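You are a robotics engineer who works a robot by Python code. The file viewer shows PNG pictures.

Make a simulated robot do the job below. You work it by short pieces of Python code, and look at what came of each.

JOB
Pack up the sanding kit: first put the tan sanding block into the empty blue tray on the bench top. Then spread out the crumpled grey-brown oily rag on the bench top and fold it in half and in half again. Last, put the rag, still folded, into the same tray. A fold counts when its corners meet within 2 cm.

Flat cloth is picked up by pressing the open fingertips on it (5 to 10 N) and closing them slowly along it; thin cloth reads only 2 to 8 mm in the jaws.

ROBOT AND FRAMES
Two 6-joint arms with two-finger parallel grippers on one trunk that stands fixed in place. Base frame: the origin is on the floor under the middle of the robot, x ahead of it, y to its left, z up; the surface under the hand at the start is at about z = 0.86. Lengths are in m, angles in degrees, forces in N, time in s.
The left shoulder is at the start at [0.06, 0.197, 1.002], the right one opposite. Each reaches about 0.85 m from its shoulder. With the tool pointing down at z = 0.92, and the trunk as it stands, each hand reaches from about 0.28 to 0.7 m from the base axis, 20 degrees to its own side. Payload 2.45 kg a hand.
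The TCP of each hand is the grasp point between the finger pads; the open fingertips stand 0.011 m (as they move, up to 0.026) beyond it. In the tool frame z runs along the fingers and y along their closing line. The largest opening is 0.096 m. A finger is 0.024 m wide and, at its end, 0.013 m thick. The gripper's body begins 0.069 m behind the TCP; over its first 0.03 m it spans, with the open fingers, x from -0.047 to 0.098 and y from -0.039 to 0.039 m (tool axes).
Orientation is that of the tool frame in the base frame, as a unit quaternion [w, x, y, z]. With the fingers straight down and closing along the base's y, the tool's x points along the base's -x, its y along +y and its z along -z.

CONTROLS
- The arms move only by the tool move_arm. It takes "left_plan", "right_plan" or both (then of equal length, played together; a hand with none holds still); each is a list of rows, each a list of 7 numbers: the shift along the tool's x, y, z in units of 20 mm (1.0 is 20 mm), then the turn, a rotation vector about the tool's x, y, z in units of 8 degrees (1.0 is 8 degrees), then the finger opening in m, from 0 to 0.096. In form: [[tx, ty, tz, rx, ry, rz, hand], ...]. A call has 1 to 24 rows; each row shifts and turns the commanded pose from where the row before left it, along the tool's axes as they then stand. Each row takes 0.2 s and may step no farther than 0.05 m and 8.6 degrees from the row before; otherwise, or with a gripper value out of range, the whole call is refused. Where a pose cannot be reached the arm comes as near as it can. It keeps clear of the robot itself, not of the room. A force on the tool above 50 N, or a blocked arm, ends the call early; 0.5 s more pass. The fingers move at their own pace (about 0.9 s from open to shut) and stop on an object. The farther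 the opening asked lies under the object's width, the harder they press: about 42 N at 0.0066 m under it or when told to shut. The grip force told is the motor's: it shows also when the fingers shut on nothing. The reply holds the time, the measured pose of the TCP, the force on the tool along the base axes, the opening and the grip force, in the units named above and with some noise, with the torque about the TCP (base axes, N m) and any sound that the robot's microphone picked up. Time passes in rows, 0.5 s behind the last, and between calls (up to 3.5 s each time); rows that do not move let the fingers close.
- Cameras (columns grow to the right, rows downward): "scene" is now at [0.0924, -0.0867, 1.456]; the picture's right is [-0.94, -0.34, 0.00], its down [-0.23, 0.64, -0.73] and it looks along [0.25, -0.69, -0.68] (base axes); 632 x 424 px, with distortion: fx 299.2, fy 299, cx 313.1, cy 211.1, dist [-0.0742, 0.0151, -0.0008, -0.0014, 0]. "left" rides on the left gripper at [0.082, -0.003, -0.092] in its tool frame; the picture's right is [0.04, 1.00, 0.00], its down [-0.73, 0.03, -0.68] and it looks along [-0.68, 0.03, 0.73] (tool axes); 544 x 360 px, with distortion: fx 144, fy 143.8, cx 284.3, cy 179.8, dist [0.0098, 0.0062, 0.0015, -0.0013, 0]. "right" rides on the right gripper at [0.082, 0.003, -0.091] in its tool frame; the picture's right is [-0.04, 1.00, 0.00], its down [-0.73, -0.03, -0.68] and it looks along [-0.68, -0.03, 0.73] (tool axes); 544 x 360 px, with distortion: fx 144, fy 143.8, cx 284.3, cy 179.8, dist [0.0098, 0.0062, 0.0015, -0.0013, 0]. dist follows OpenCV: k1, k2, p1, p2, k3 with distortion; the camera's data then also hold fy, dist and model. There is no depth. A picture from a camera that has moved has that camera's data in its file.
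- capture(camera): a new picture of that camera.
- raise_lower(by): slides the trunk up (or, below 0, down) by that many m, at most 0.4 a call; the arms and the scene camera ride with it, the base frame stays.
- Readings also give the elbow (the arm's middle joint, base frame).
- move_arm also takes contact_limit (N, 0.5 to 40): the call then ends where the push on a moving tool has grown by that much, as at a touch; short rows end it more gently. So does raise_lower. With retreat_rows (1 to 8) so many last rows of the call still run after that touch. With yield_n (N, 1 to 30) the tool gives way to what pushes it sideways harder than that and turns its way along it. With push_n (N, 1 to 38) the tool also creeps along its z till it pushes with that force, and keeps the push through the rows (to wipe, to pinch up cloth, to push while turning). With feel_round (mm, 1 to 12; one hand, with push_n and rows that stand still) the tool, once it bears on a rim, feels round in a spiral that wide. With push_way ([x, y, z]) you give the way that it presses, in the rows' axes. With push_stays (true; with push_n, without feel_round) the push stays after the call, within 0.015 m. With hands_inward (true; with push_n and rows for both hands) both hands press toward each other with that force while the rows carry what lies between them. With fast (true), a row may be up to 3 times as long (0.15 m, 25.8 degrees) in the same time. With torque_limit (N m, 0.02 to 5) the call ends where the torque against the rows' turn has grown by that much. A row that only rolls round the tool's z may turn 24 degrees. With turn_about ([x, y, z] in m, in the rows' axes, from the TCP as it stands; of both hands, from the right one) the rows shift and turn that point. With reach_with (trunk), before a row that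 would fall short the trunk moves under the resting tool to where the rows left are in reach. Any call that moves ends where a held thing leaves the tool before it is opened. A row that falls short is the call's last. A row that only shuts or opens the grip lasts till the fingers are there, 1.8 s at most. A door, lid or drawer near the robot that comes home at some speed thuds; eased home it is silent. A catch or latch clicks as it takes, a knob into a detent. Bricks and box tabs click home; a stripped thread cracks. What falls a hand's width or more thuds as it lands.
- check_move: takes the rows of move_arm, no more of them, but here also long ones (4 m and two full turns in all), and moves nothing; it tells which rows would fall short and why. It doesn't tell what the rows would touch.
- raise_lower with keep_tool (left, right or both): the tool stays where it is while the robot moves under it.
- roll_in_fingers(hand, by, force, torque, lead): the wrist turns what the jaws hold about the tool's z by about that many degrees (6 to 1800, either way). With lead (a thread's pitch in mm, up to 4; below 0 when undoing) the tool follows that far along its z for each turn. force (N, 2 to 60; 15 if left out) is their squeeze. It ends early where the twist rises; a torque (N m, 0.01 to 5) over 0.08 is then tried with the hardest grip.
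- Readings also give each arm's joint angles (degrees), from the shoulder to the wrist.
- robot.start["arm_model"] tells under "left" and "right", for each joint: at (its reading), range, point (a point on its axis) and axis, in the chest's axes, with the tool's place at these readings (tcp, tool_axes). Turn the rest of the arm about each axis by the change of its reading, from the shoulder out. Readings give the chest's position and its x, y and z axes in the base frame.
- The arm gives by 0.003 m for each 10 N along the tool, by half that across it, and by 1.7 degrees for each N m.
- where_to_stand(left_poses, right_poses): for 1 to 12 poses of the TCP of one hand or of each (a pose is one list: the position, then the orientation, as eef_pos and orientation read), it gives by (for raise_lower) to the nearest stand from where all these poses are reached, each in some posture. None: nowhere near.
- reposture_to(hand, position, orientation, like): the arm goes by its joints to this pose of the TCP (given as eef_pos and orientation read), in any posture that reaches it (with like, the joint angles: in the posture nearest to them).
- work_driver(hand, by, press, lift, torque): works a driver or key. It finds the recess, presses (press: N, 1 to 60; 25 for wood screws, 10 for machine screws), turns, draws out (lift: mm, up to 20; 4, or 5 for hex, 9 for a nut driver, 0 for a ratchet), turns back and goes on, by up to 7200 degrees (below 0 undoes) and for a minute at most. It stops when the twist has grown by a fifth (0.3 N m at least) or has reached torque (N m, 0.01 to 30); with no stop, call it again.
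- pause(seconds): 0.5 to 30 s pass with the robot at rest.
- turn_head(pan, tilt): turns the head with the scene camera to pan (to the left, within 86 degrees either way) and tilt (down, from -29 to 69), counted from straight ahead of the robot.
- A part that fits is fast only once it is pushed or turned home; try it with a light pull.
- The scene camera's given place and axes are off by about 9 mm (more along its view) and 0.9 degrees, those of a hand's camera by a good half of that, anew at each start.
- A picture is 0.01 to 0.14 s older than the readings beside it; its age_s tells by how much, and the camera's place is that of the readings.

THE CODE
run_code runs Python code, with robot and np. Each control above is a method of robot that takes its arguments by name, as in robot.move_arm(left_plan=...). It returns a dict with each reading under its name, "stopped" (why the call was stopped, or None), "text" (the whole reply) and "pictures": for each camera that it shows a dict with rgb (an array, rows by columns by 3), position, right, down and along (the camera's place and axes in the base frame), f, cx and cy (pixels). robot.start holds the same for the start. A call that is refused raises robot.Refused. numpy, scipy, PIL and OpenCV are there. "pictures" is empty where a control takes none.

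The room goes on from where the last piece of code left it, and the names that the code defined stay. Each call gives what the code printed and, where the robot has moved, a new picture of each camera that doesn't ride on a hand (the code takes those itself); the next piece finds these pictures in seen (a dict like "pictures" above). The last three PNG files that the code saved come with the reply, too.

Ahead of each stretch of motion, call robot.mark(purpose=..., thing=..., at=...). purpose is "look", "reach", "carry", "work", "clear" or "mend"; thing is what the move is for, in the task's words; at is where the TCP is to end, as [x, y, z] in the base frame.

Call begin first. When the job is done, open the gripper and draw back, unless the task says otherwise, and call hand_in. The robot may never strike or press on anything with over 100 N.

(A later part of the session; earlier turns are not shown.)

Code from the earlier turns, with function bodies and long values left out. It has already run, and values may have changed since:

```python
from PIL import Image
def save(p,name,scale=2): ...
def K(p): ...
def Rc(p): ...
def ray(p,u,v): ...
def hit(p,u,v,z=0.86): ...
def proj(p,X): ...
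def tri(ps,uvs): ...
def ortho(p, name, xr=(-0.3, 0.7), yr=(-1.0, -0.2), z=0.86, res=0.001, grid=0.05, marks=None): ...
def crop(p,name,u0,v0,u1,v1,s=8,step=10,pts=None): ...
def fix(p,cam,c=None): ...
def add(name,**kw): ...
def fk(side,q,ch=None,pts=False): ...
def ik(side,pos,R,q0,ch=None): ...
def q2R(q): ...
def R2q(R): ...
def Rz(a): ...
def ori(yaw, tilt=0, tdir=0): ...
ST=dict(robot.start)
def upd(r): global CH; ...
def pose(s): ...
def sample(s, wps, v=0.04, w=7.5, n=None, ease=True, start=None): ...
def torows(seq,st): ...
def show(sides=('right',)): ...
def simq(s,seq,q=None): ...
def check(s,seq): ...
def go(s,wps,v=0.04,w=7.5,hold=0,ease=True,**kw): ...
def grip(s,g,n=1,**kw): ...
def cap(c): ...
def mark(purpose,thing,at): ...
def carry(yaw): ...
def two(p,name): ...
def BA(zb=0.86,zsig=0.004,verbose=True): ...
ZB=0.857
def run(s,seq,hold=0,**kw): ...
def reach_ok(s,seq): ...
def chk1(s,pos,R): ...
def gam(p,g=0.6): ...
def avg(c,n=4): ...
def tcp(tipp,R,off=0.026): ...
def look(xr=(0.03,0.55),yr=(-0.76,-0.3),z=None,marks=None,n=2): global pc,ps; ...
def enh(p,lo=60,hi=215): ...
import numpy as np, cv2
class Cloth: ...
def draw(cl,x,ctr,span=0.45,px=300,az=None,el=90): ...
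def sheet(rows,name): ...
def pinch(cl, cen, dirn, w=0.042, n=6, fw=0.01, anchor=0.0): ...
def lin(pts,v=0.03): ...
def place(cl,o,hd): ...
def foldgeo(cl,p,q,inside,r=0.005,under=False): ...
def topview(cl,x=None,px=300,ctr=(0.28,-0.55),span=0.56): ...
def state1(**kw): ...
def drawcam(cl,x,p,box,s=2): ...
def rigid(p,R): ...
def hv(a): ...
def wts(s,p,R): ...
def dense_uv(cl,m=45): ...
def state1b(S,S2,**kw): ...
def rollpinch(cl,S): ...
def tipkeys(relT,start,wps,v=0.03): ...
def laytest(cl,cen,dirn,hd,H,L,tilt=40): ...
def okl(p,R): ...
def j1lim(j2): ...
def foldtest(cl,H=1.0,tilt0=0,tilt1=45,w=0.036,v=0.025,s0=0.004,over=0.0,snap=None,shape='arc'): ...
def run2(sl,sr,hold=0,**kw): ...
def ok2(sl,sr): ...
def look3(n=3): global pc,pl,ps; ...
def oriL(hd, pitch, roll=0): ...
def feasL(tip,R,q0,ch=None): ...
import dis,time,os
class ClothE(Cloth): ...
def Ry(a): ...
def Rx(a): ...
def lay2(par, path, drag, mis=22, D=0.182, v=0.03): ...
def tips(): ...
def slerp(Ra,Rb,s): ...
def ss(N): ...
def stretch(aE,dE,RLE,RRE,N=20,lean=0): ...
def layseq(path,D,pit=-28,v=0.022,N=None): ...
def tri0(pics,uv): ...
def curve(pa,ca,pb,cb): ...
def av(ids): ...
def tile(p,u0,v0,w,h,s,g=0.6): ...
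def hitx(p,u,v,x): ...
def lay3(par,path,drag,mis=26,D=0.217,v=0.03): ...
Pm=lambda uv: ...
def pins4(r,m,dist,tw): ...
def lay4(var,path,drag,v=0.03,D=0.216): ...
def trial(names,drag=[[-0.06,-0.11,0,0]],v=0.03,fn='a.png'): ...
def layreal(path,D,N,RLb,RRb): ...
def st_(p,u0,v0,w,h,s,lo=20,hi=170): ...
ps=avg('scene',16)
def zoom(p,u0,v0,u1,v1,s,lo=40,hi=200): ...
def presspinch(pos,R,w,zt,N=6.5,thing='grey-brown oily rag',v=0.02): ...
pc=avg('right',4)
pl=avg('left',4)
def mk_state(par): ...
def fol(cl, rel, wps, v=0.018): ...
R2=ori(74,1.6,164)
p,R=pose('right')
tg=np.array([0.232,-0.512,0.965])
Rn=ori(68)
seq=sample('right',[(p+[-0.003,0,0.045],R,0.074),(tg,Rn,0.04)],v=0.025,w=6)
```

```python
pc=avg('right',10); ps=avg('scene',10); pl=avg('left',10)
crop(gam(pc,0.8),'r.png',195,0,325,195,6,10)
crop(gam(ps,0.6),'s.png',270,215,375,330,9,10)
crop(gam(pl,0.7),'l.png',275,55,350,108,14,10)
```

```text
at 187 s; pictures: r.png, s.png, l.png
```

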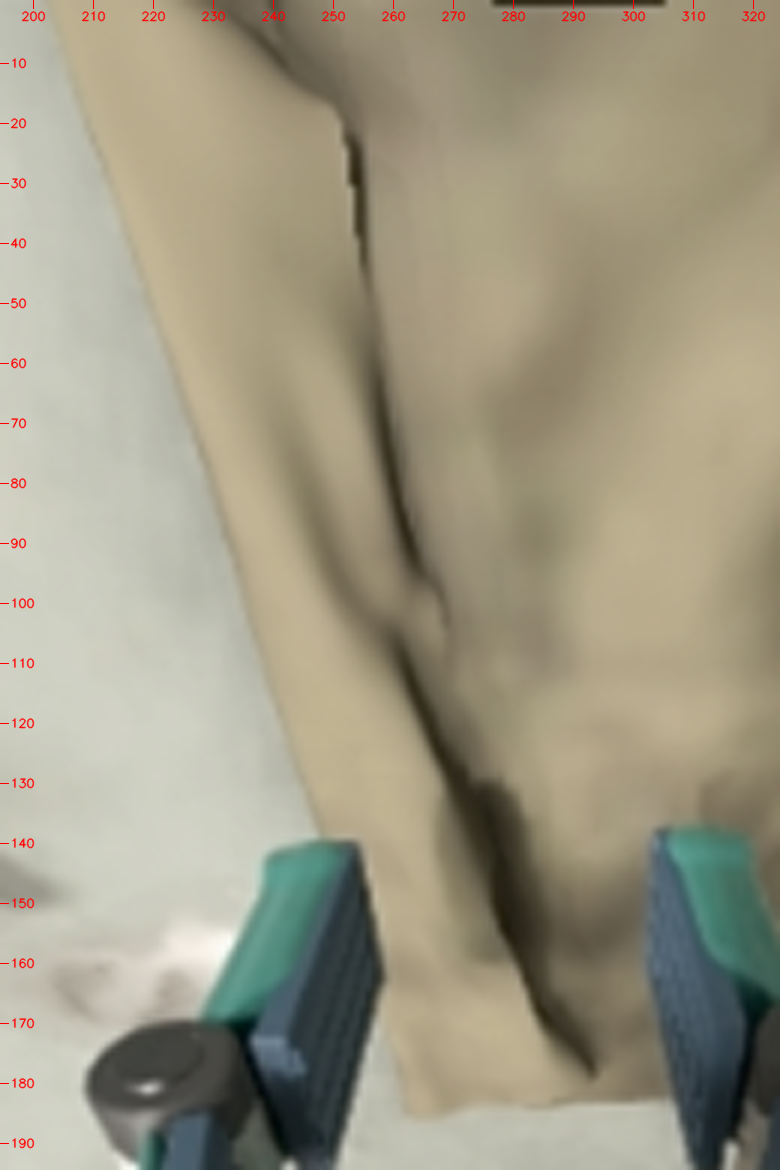

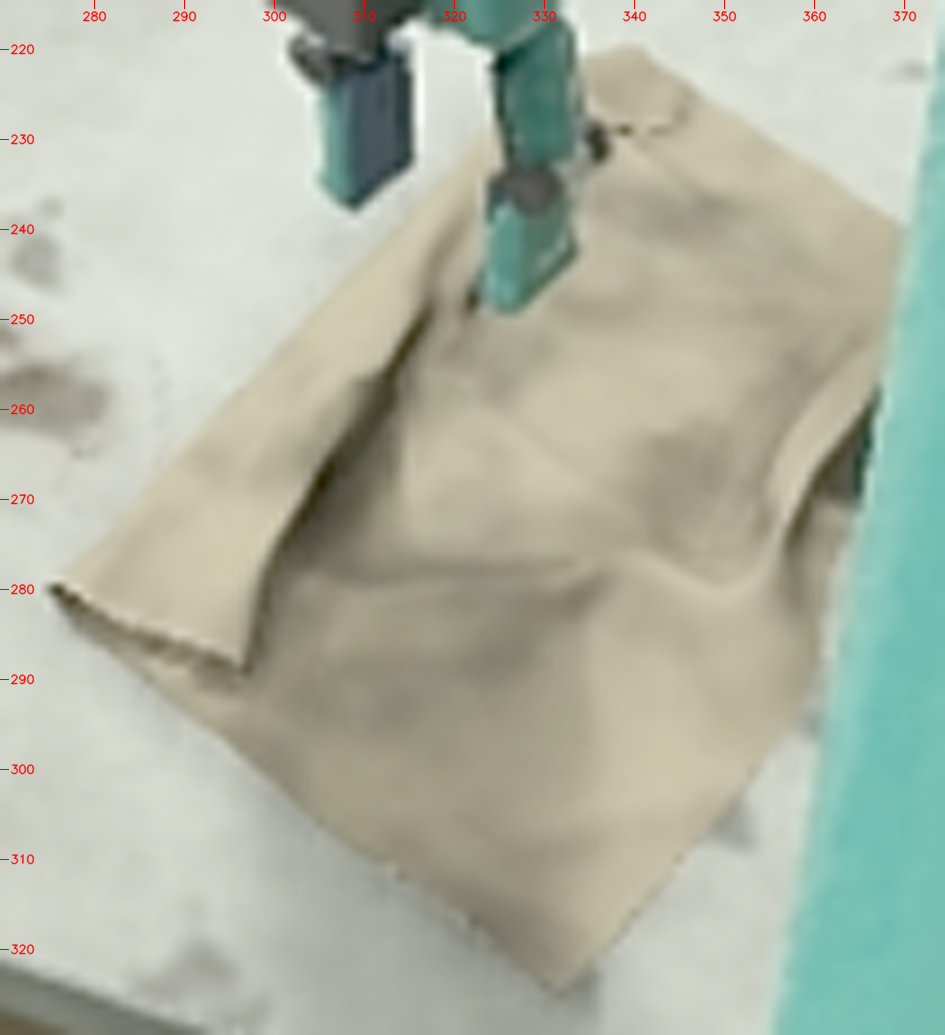

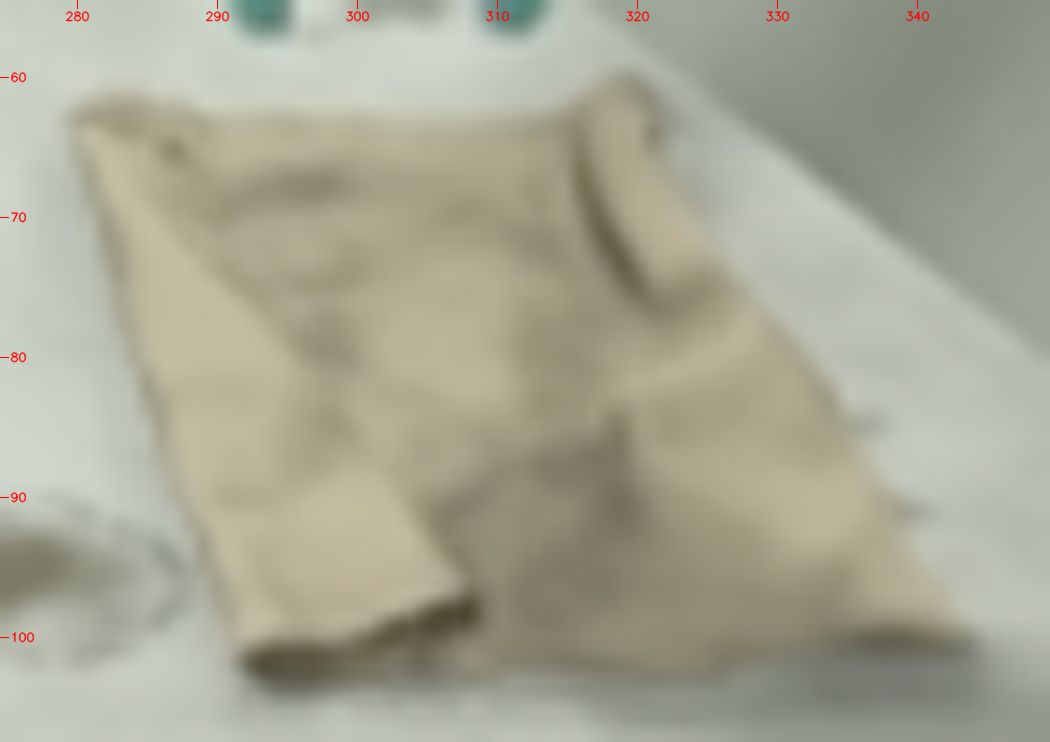

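```python
E_=curve(ps,[(316.5,249),(313,255),(309,261),(305,267),(300,275),(297.5,283),(296,288.5)],pc,[(255,100),(260,107),(265,120),(270,130),(276,147),(283,166),(289,175),(293,179),(292,183)])
print('front'); G_=curve(ps,[(318,235),(305,249),(292,263),(282,273),(275.5,279.5)],pc,[(203,0),(213,30),(225,66),(238,108),(248,138),(258,163),(263,185)])
ortho(gam(ps,0.7),'o_scene.png',(0.08,0.36),(-0.68,-0.34),ZB+0.008,0.0004)
p,R=pose('right'); print(np.round(p,4))
```

```text
(316.5, 249) [260. 107.] [ 0.2483 -0.536   0.8681] 0.0
(313, 255) [265. 121.] [ 0.2513 -0.5184  0.8642] 0.0
(309, 261) [274. 143.] [ 0.2519 -0.4915  0.8737] 0.0
(305, 267) [291. 177.] [ 0.2466 -0.4522  0.904 ] 0.0
(300, 275) [292. 183.] [ 0.2515 -0.4336  0.8965] 0.0
(297.5, 283) [279. 156.] [ 0.2659 -0.4482  0.8357] 0.0
(296, 288.5) [276. 148.] [ 0.2717 -0.4494  0.8063] 0.0
front
(318, 235) [224.  62.] [ 0.2607 -0.5844  0.8643] 0.0
(305, 249) [241. 116.] [ 0.2785 -0.5346  0.8576] 0.0
(292, 263) [256. 158.] [ 0.29   -0.4774  0.8669] 0.0
(282, 273) [261. 176.] [ 0.3013 -0.4436  0.8664] 0.0
(275.5, 279.5) [263. 183.] [ 0.3094 -0.4242  0.8633] 0.0
[ 0.2335 -0.5125  0.9619]
at 187 s; pictures: o_scene.png
```

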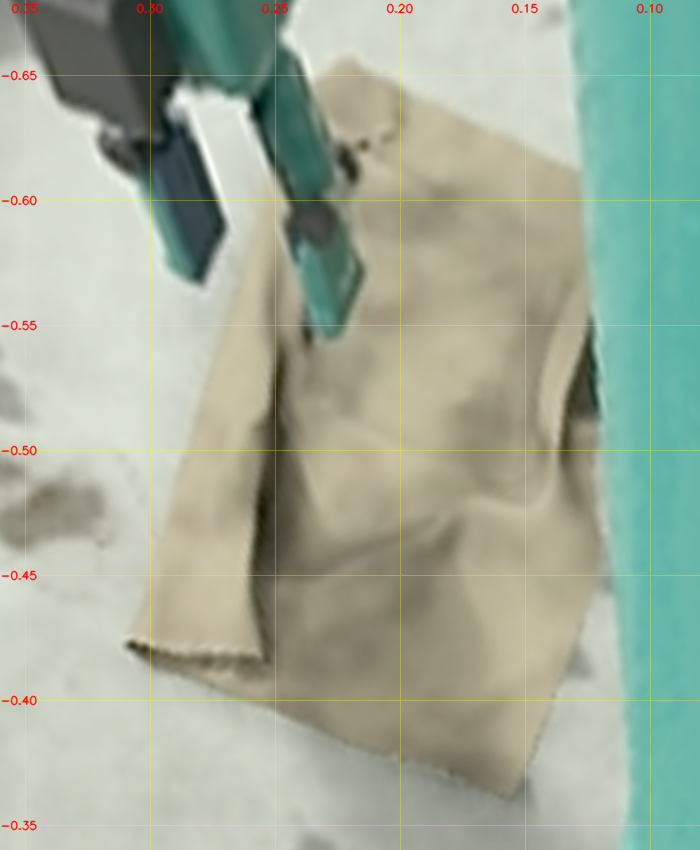

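```python
def tipoff(w): return 0.026-np.interp(w,[0,0.02,0.042,0.056,0.07,0.08,0.096],[0,0.0006,0.0022,0.004,0.0067,0.0093,0.015])
def padpose(pt,R,w,side): return np.array(pt)-R[:,1]*side*w/2-R[:,2]*tipoff(w)
hd=-13; n=hv(hd); o=np.array([0.2515,-0.497,0]); w=0.066
def wp(s,z,lean): 
    R=ori(hd+90,lean,hd); return (padpose(o+n*s+[0,0,z],R,w,+1),R,w)
pre=[wp(-0.015,0.895,8),wp(-0.014,0.8668,8)]
mark('reach','grey-brown oily rag',pre[-1][0])
seq=sample('right',pre,v=0.018,w=6); print(reach_ok('right',seq))
run('right',seq,hold=1)
pc=avg('right',4); crop(gam(pc,0.8),'r.png',200,40,400,240,5,10)
```

```text
True
right p [ 0.2657 -0.4999  0.8913] z [ 0.14 -0.03 -0.99] y [-0.96  0.23 -0.14] F [0.1, 0.7, 0.3] w 0.0653 gf 0.0 q [54.1, 1.0, 0.0, 122.7, -10.5, 34.5, -124.8]
t 188.8 stopped None chest z 1.0007 ["right joints allow a turn about the tool's z of: [290.0, -40.0]"]
at 189 s; pictures: scene, r.png
```

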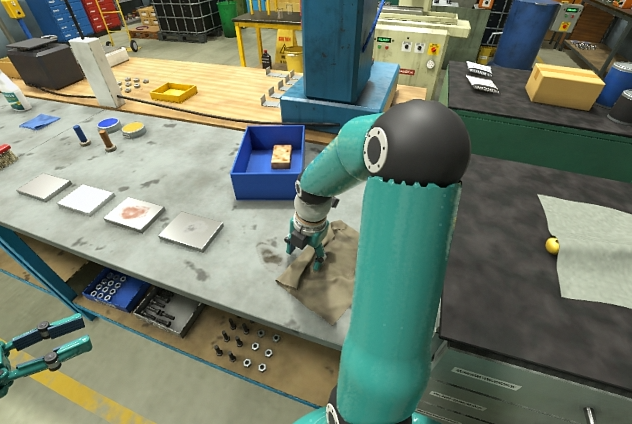

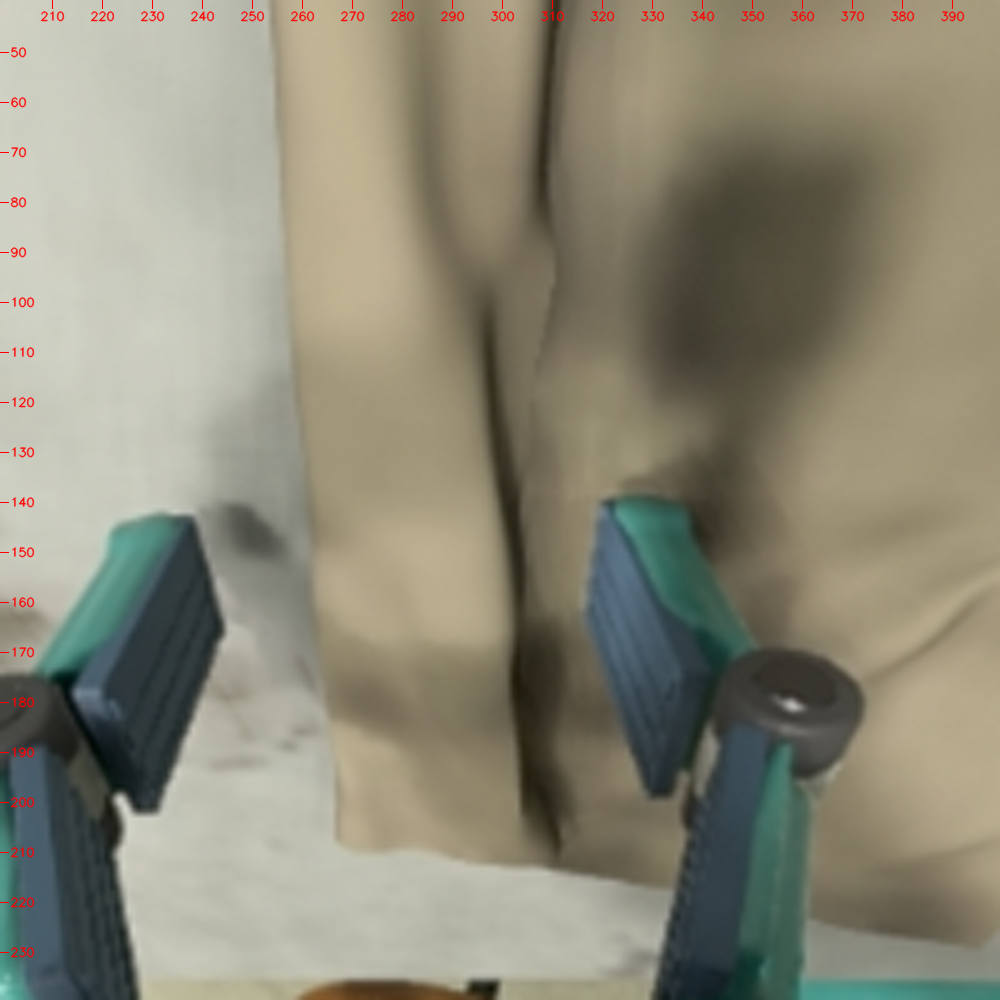

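```python
wps=[wp(0.006,0.8662,9),wp(0.015,0.877,13),wp(0.031,0.889,18),wp(0.056,0.890,20),wp(0.086,0.881,20)]
mark('work','grey-brown oily rag',wps[-1][0])
seq=sample('right',wps,v=0.0095,w=6); print(len(seq),reach_ok('right',seq))
run('right',seq,hold=2)
look3(4)
crop(gam(pc,0.8),'r.png',200,0,544,260,3,20); crop(gam(pl,0.8),'l.png',240,25,360,135,8,10); crop(gam(ps,0.6),'s.png',235,195,385,335,7,10)
```

```text
14 True
right p [ 0.3589 -0.5235  0.9127] z [ 0.33 -0.08 -0.94] y [-0.92  0.21 -0.34] F [-1.0, 1.0, 0.3] w 0.0653 gf 0.1 q [47.7, 5.9, 0.0, 114.0, -3.0, 28.9, -126.0]
t 192.1 stopped None chest z 1.0007 ["right joints allow a turn about the tool's z of: [300.0, -40.0]"]
at 192 s; pictures: scene, r.png, l.png, s.png
```

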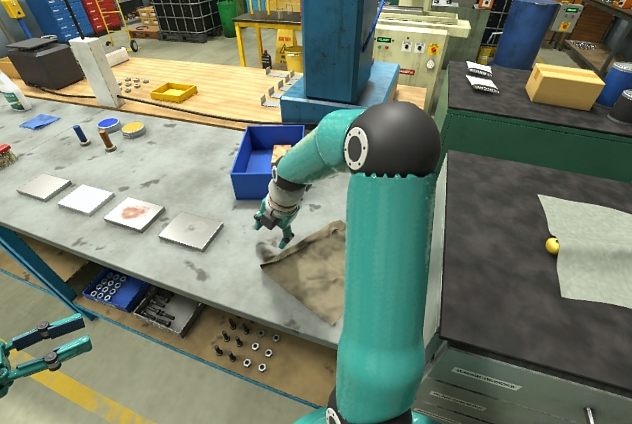

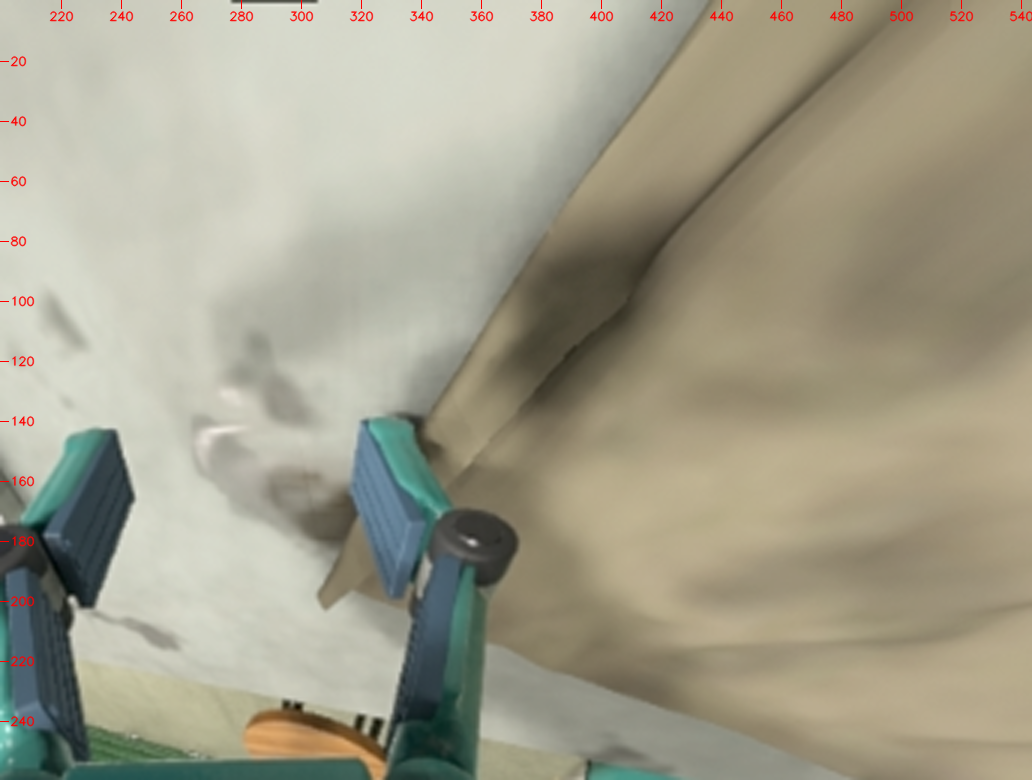

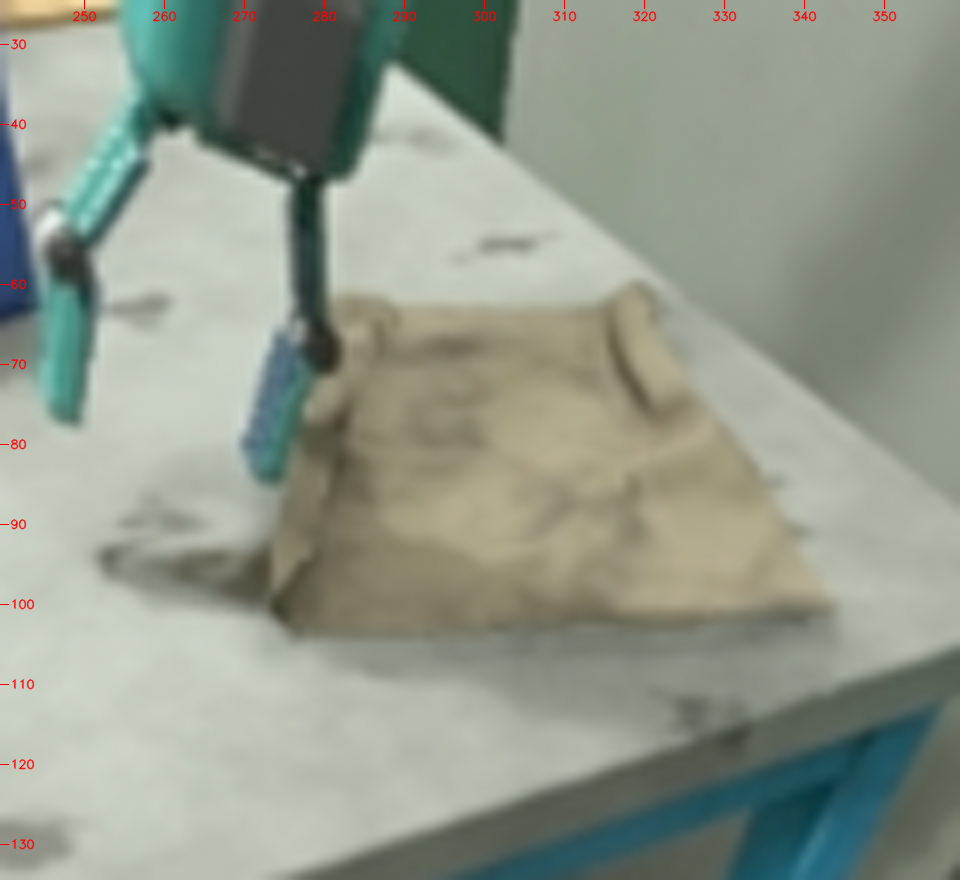

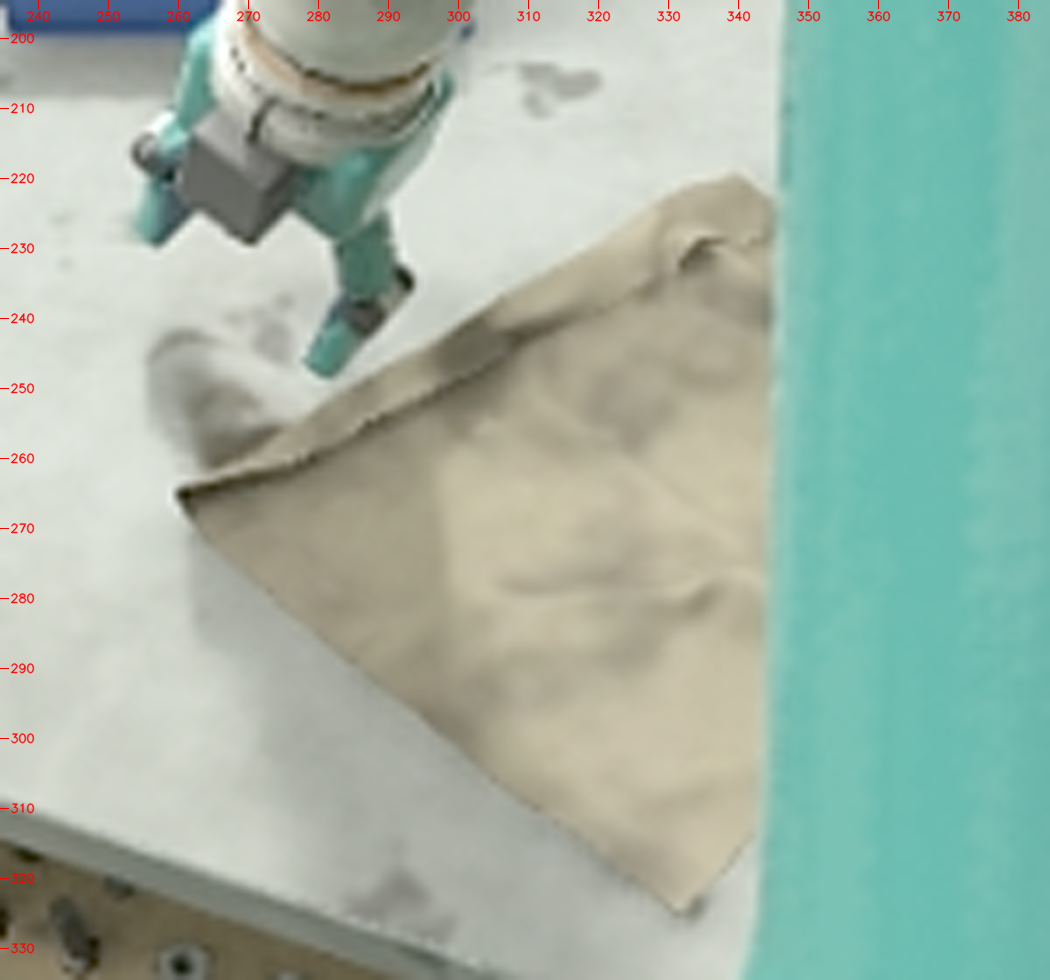

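```python
ps=avg('scene',10); pc=avg('right',6)
ims=[]
for p_,n_ in ((pc,'a.png'),(ps,'b.png')):
    ortho(gam(p_,0.75),n_,(0.10,0.40),(-0.68,-0.34),ZB+0.009,0.0004); ims.append(np.array(Image.open(n_).convert('RGB')))
sheet([ims],'o_right.png')
for n_ in ('a.png','b.png'): os.remove(n_)
crop(gam(ps,0.6),'s.png',295,210,355,260,16,10)
```

```text
at 192 s; pictures: o_right.png, s.png
```

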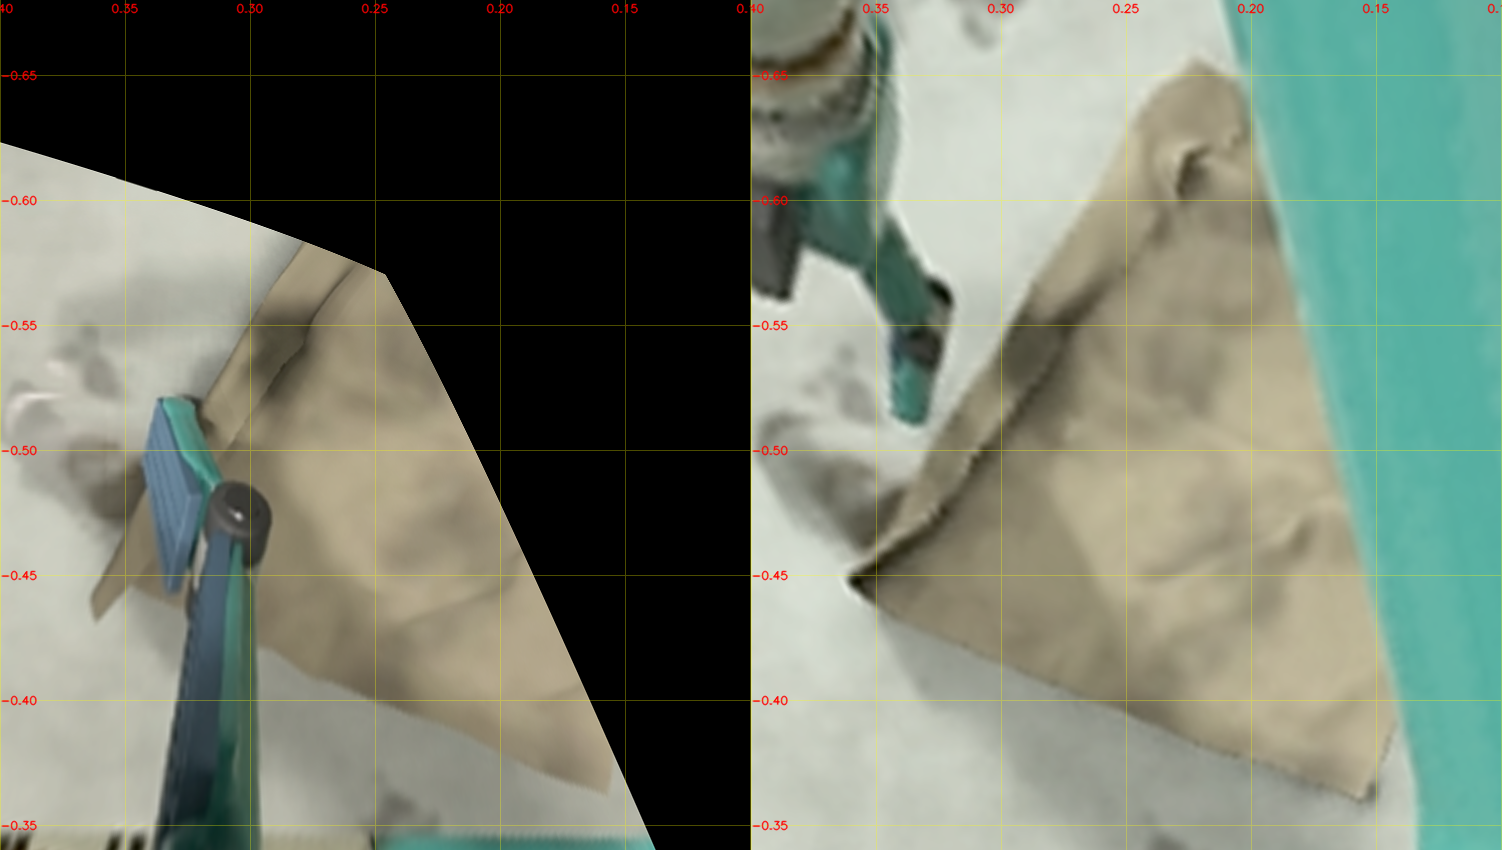

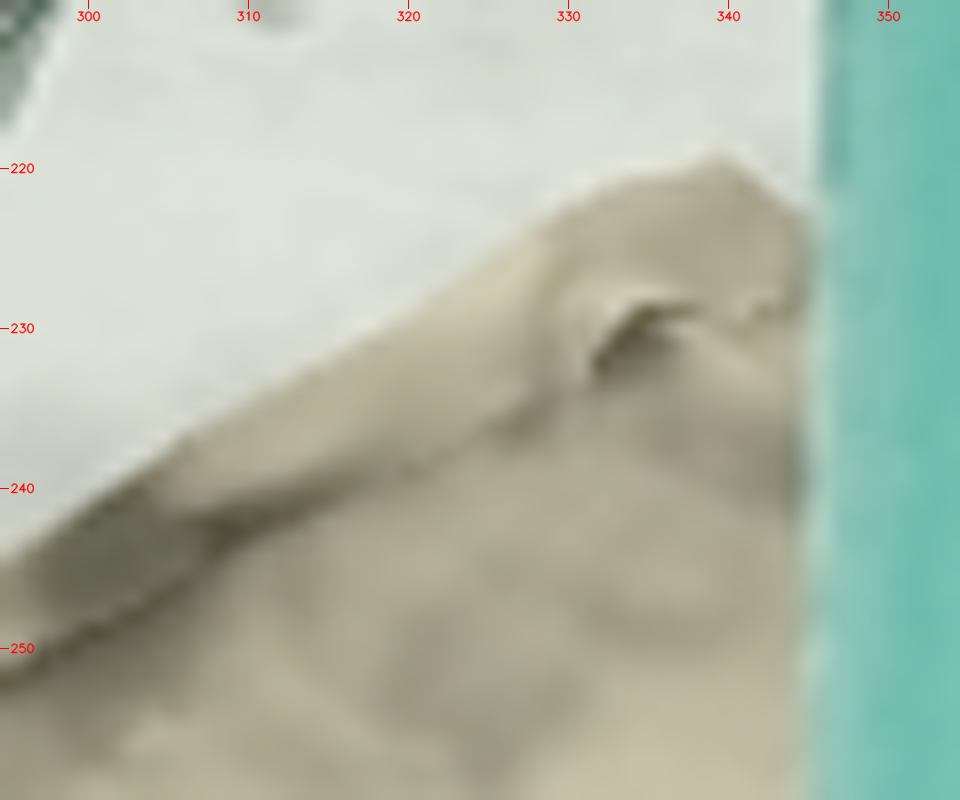

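```python
hd=-27; n=hv(hd); o=np.array([0.2235,-0.609,0]); w=0.066
p,R=pose('right')
pre=[(p+[-0.012,-0.012,0.018],R,w),wp(0.0,0.908,10),wp(-0.018,0.888,8),wp(-0.018,0.870,8)]
mark('reach','grey-brown oily rag',pre[-1][0])
seq=sample('right',pre,v=0.025,w=6); print(len(seq),reach_ok('right',seq))
run('right',seq,hold=1)
pc=avg('right',6); crop(gam(pc,0.8),'r.png',180,0,544,260,4,20)
ortho(gam(pc,0.85),'o_right.png',(0.06,0.34),(-0.70,-0.48),ZB+0.009,0.0003)
```

```text
10 True
right p [ 0.2353 -0.6129  0.8933] z [ 0.13 -0.06 -0.99] y [-0.88  0.45 -0.14] F [0.1, 0.0, 0.9] w 0.0653 gf 0.1 q [66.9, 10.2, 0.0, 102.9, -3.0, 42.5, -129.3]
t 194.5 stopped None chest z 1.0007 ["right joints allow a turn about the tool's z of: [300.0, -40.0]"]
at 195 s; pictures: scene, r.png, o_right.png
```

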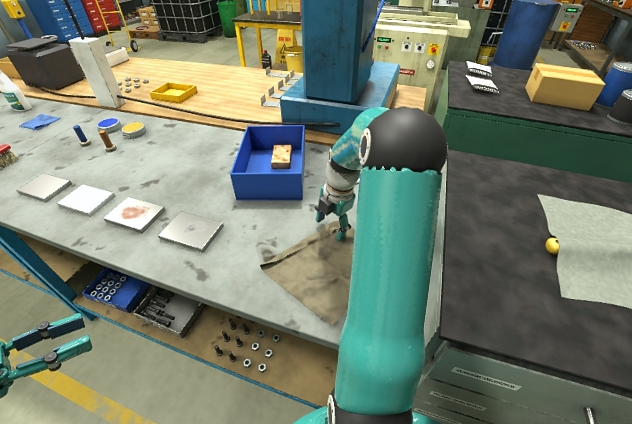

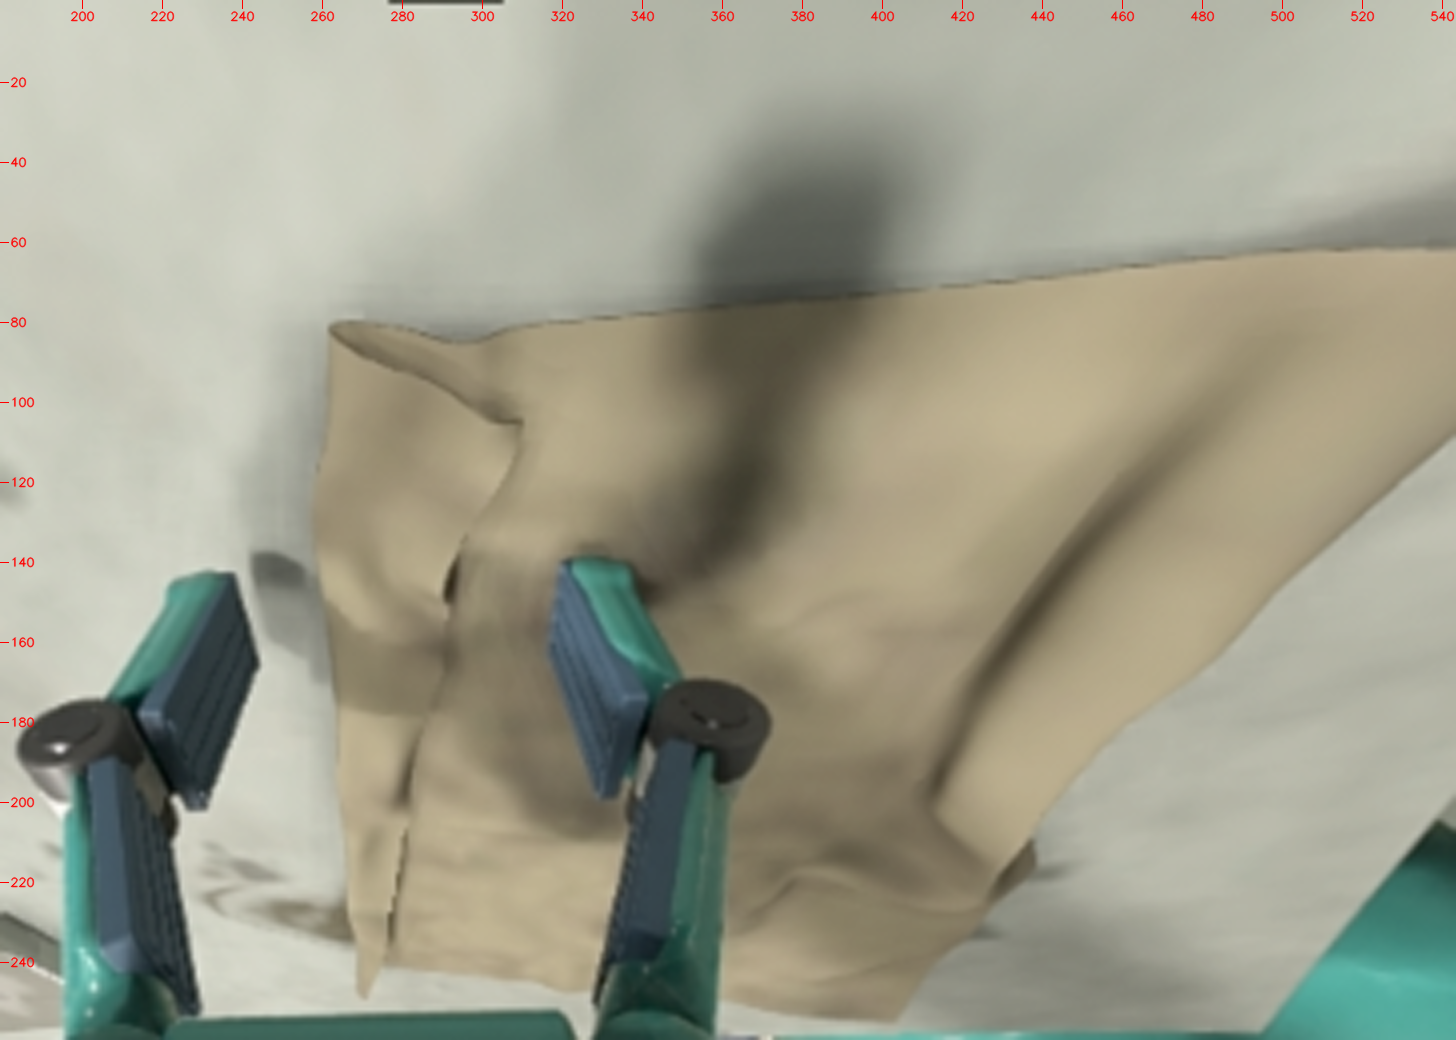

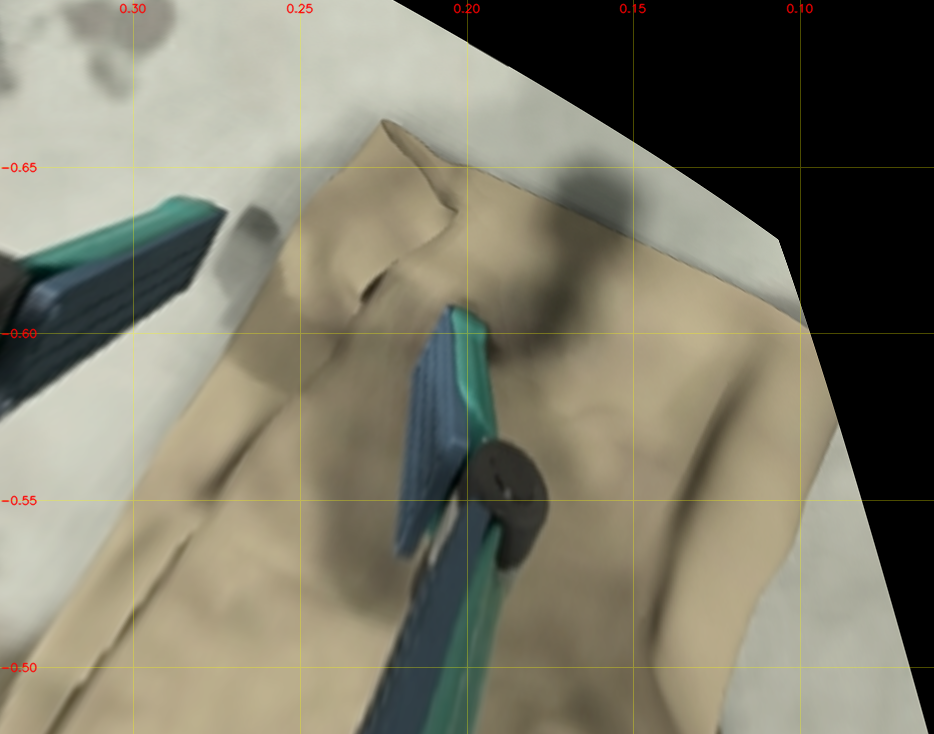

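```python
wps=[wp(-0.008,0.8663,8),wp(0.012,0.8663,9),wp(0.028,0.8715,12),wp(0.048,0.8735,14),wp(0.078,0.871,16)]
mark('work','grey-brown oily rag',wps[-1][0])
seq=sample('right',wps,v=0.009,w=6); print(len(seq),reach_ok('right',seq))
run('right',seq,hold=2)
look3(4)
crop(gam(pc,0.8),'r.png',200,0,544,280,3,20); crop(gam(pl,0.8),'l.png',240,25,360,135,8,10); crop(gam(ps,0.6),'s.png',235,195,385,335,7,10)
```

```text
12 True
right p [ 0.3155 -0.657   0.8975] z [ 0.24 -0.12 -0.96] y [-0.86  0.44 -0.27] F [-0.3, -0.1, -0.1] w 0.0653 gf 0.0 q [61.4, 17.9, 0.0, 90.4, 0.3, 41.2, -127.1]
t 197.4 stopped None chest z 1.0007 ["right joints allow a turn about the tool's z of: [300.0, -40.0]"]
at 197 s; pictures: scene, r.png, l.png, s.png
```

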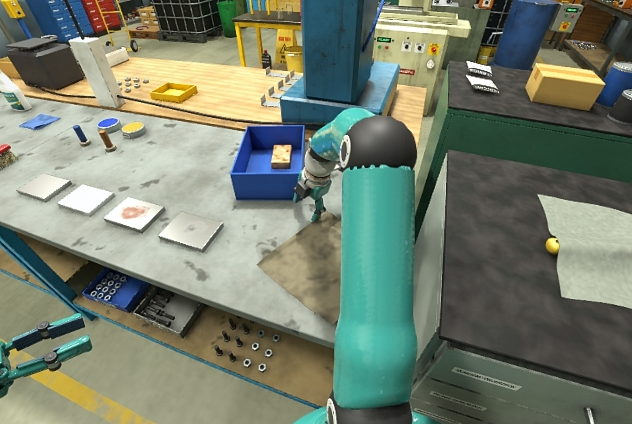

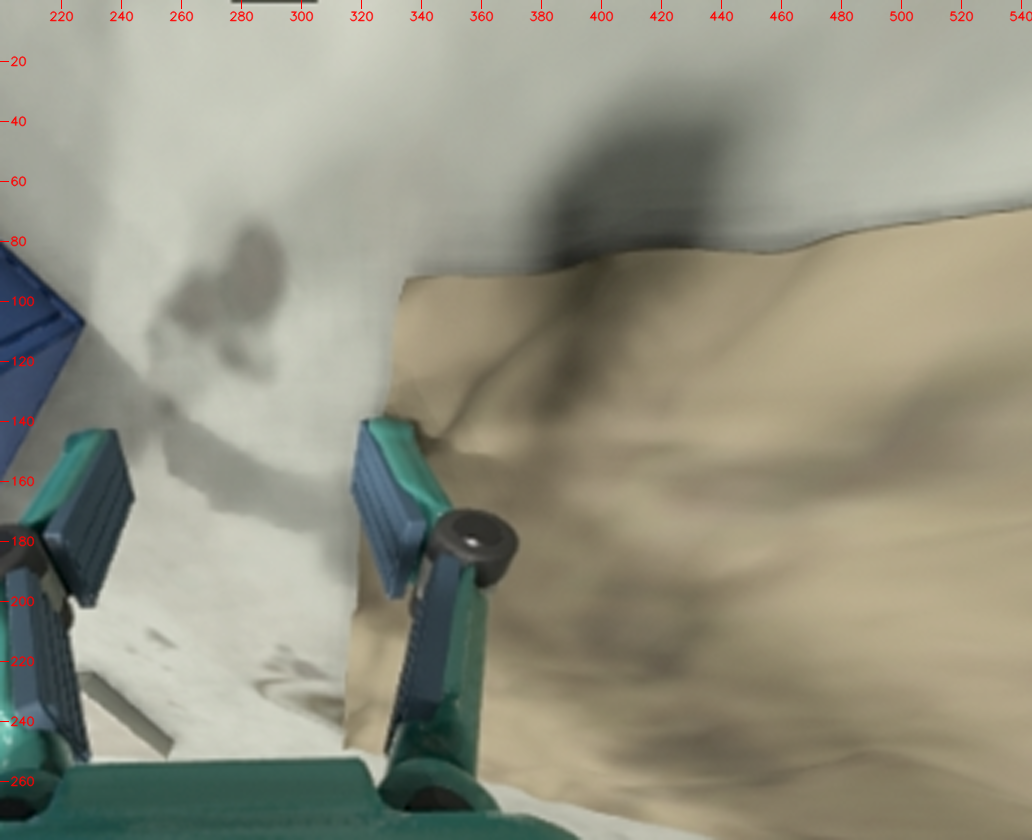

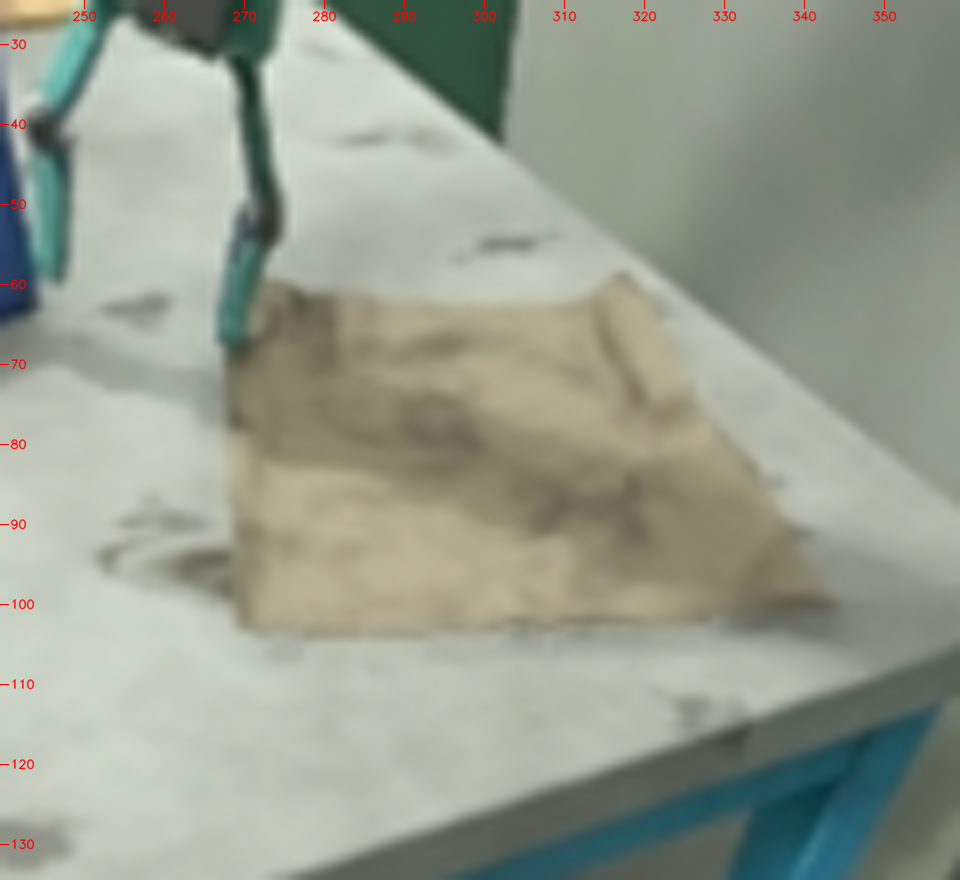

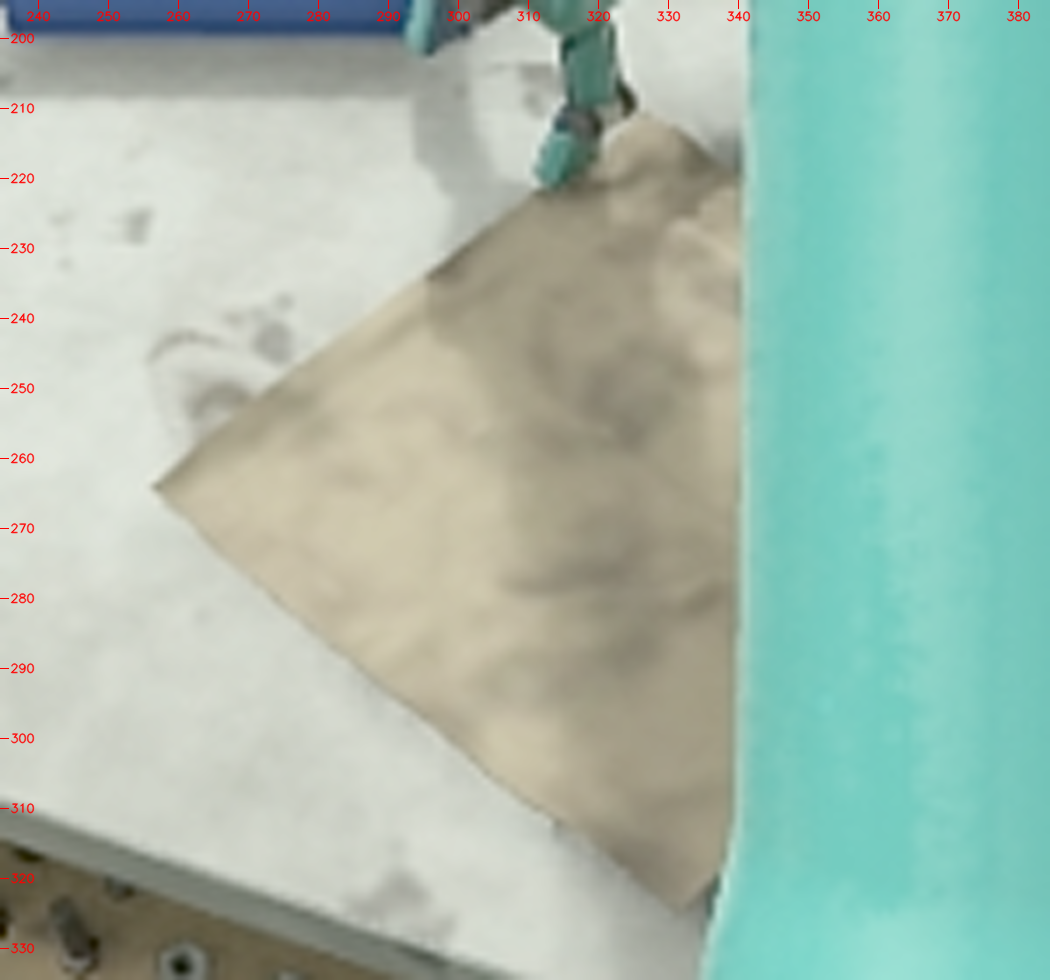

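```python
zc=ZB+0.006
Bc=hit(pc,335,93,zc); Cc=hit(ps,256,264,zc); Dc=hit(ps,332,324.5,zc+0.004)
print('B',Bc,hit(ps,326,210.5,zc),'C',Cc,hit(pc,314,249,zc),'D',Dc, np.linalg.norm(Bc-Cc),np.linalg.norm(Cc-Dc))
print('far edge',hit(pc,544,69,zc),'front',hit(pc,329,135,zc),hit(pc,319,200,zc))
print('ridge end',hit(pl,317.5,58.5,0.88),hit(pl,323,64,zc))
u=hv(-23); v=hv(67); o=Bc-u*0.026+v*0.045; print(o)
```

```text
B [ 0.26966615 -0.67982324  0.863     ] [ 0.269298   -0.68065786  0.863     ] C [ 0.37198838 -0.44864749  0.863     ] [ 0.37164955 -0.45565509  0.863     ] D [ 0.15528538 -0.36099895  0.867     ] 0.25280835643188626 0.23379147470328526
far edge [ 0.18783358 -0.64746868  0.863     ] front [ 0.28202199 -0.65313986  0.863     ] [ 0.31699106 -0.57992189  0.863     ]
ridge end [ 0.09816492 -0.60328074  0.88      ] [ 0.07412256 -0.59260962  0.863     ]
[ 0.26331592 -0.62824151  0.863     ]
at 197 s; pictures: none, as the robot has not moved
```

```python
w=0.066; hd=-25; o=np.array([0.268,-0.631,0]); n=hv(hd)
pre=[wp(0.010,0.873,8),wp(0.0,0.8655,3.5)]
mark('reach','grey-brown oily rag',pre[-1][0])
run('right',sample('right',pre,v=0.012,w=6))
r=upd(robot.move_arm(right_plan=[[0,0,0,0,0,0,w]]*3,push_n=4)); show(); print(ST['right_ft_torque'])
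p,R=pose('right'); pad=p+R[:,1]*w/2+R[:,2]*tipoff(w); print(pad)
wps=[]
for f in (0.33,0.66,1.0):
    Rk=Rz(24*f)@R; wps.append((padpose(pad+hv(13)*0.10*f,Rk,w,+1),Rk,w))
seq=sample('right',wps,v=0.011,w=6); print(len(seq),reach_ok('right',seq))
mark('work','grey-brown oily rag',wps[-1][0])
run('right',seq,hold=1,push_n=4,push_way=[float(x) for x in R.T@np.array([0,0,-1.])])
look3(4)
crop(gam(pc,0.8),'r.png',200,0,544,280,3,20); crop(gam(pl,0.8),'l.png',230,25,360,135,8,10); crop(gam(ps,0.6),'s.png',235,195,385,335,7,10)
```

```text
right p [ 0.2958 -0.6441  0.8903] z [ 0.05 -0.03 -1.  ] y [-0.91  0.42 -0.06] F [0.7, -0.7, 0.1] w 0.0653 gf 0.2 q [59.3, 21.2, 0.0, 85.0, -10.0, 53.8, -120.5]
t 198.7 stopped None chest z 1.0007 ["right joints allow a turn about the tool's z of: [290.0, -50.0]"]
right p [ 0.2971 -0.6441  0.8845] z [ 0.05 -0.03 -1.  ] y [-0.91  0.42 -0.06] F [0.7, 0.6, 0.9] w 0.0658 gf 0.6 q [59.3, 21.6, 0.0, 85.1, -10.1, 53.3, -120.4]
t 199.6 stopped None chest z 1.0007 ["right joints allow a turn about the tool's z of: [290.0, -50.0]"]
[0.03, 0.06, 0.01]
[ 0.26830074 -0.63085268  0.86243253]
12 True
right p [ 0.3961 -0.6087  0.8855] z [ 0.06 -0.   -1.  ] y [-1.    0.01 -0.06] F [-1.4, 0.3, 6.0] w 0.0658 gf 1.4 q [47.3, 28.5, 0.0, 76.0, -12.9, 58.6, -132.1]
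t 202.6 stopped None chest z 1.0007 ["right joints allow a turn about the tool's z of: [300.0, -40.0]"]
at 203 s; pictures: scene, r.png, l.png, s.png
```

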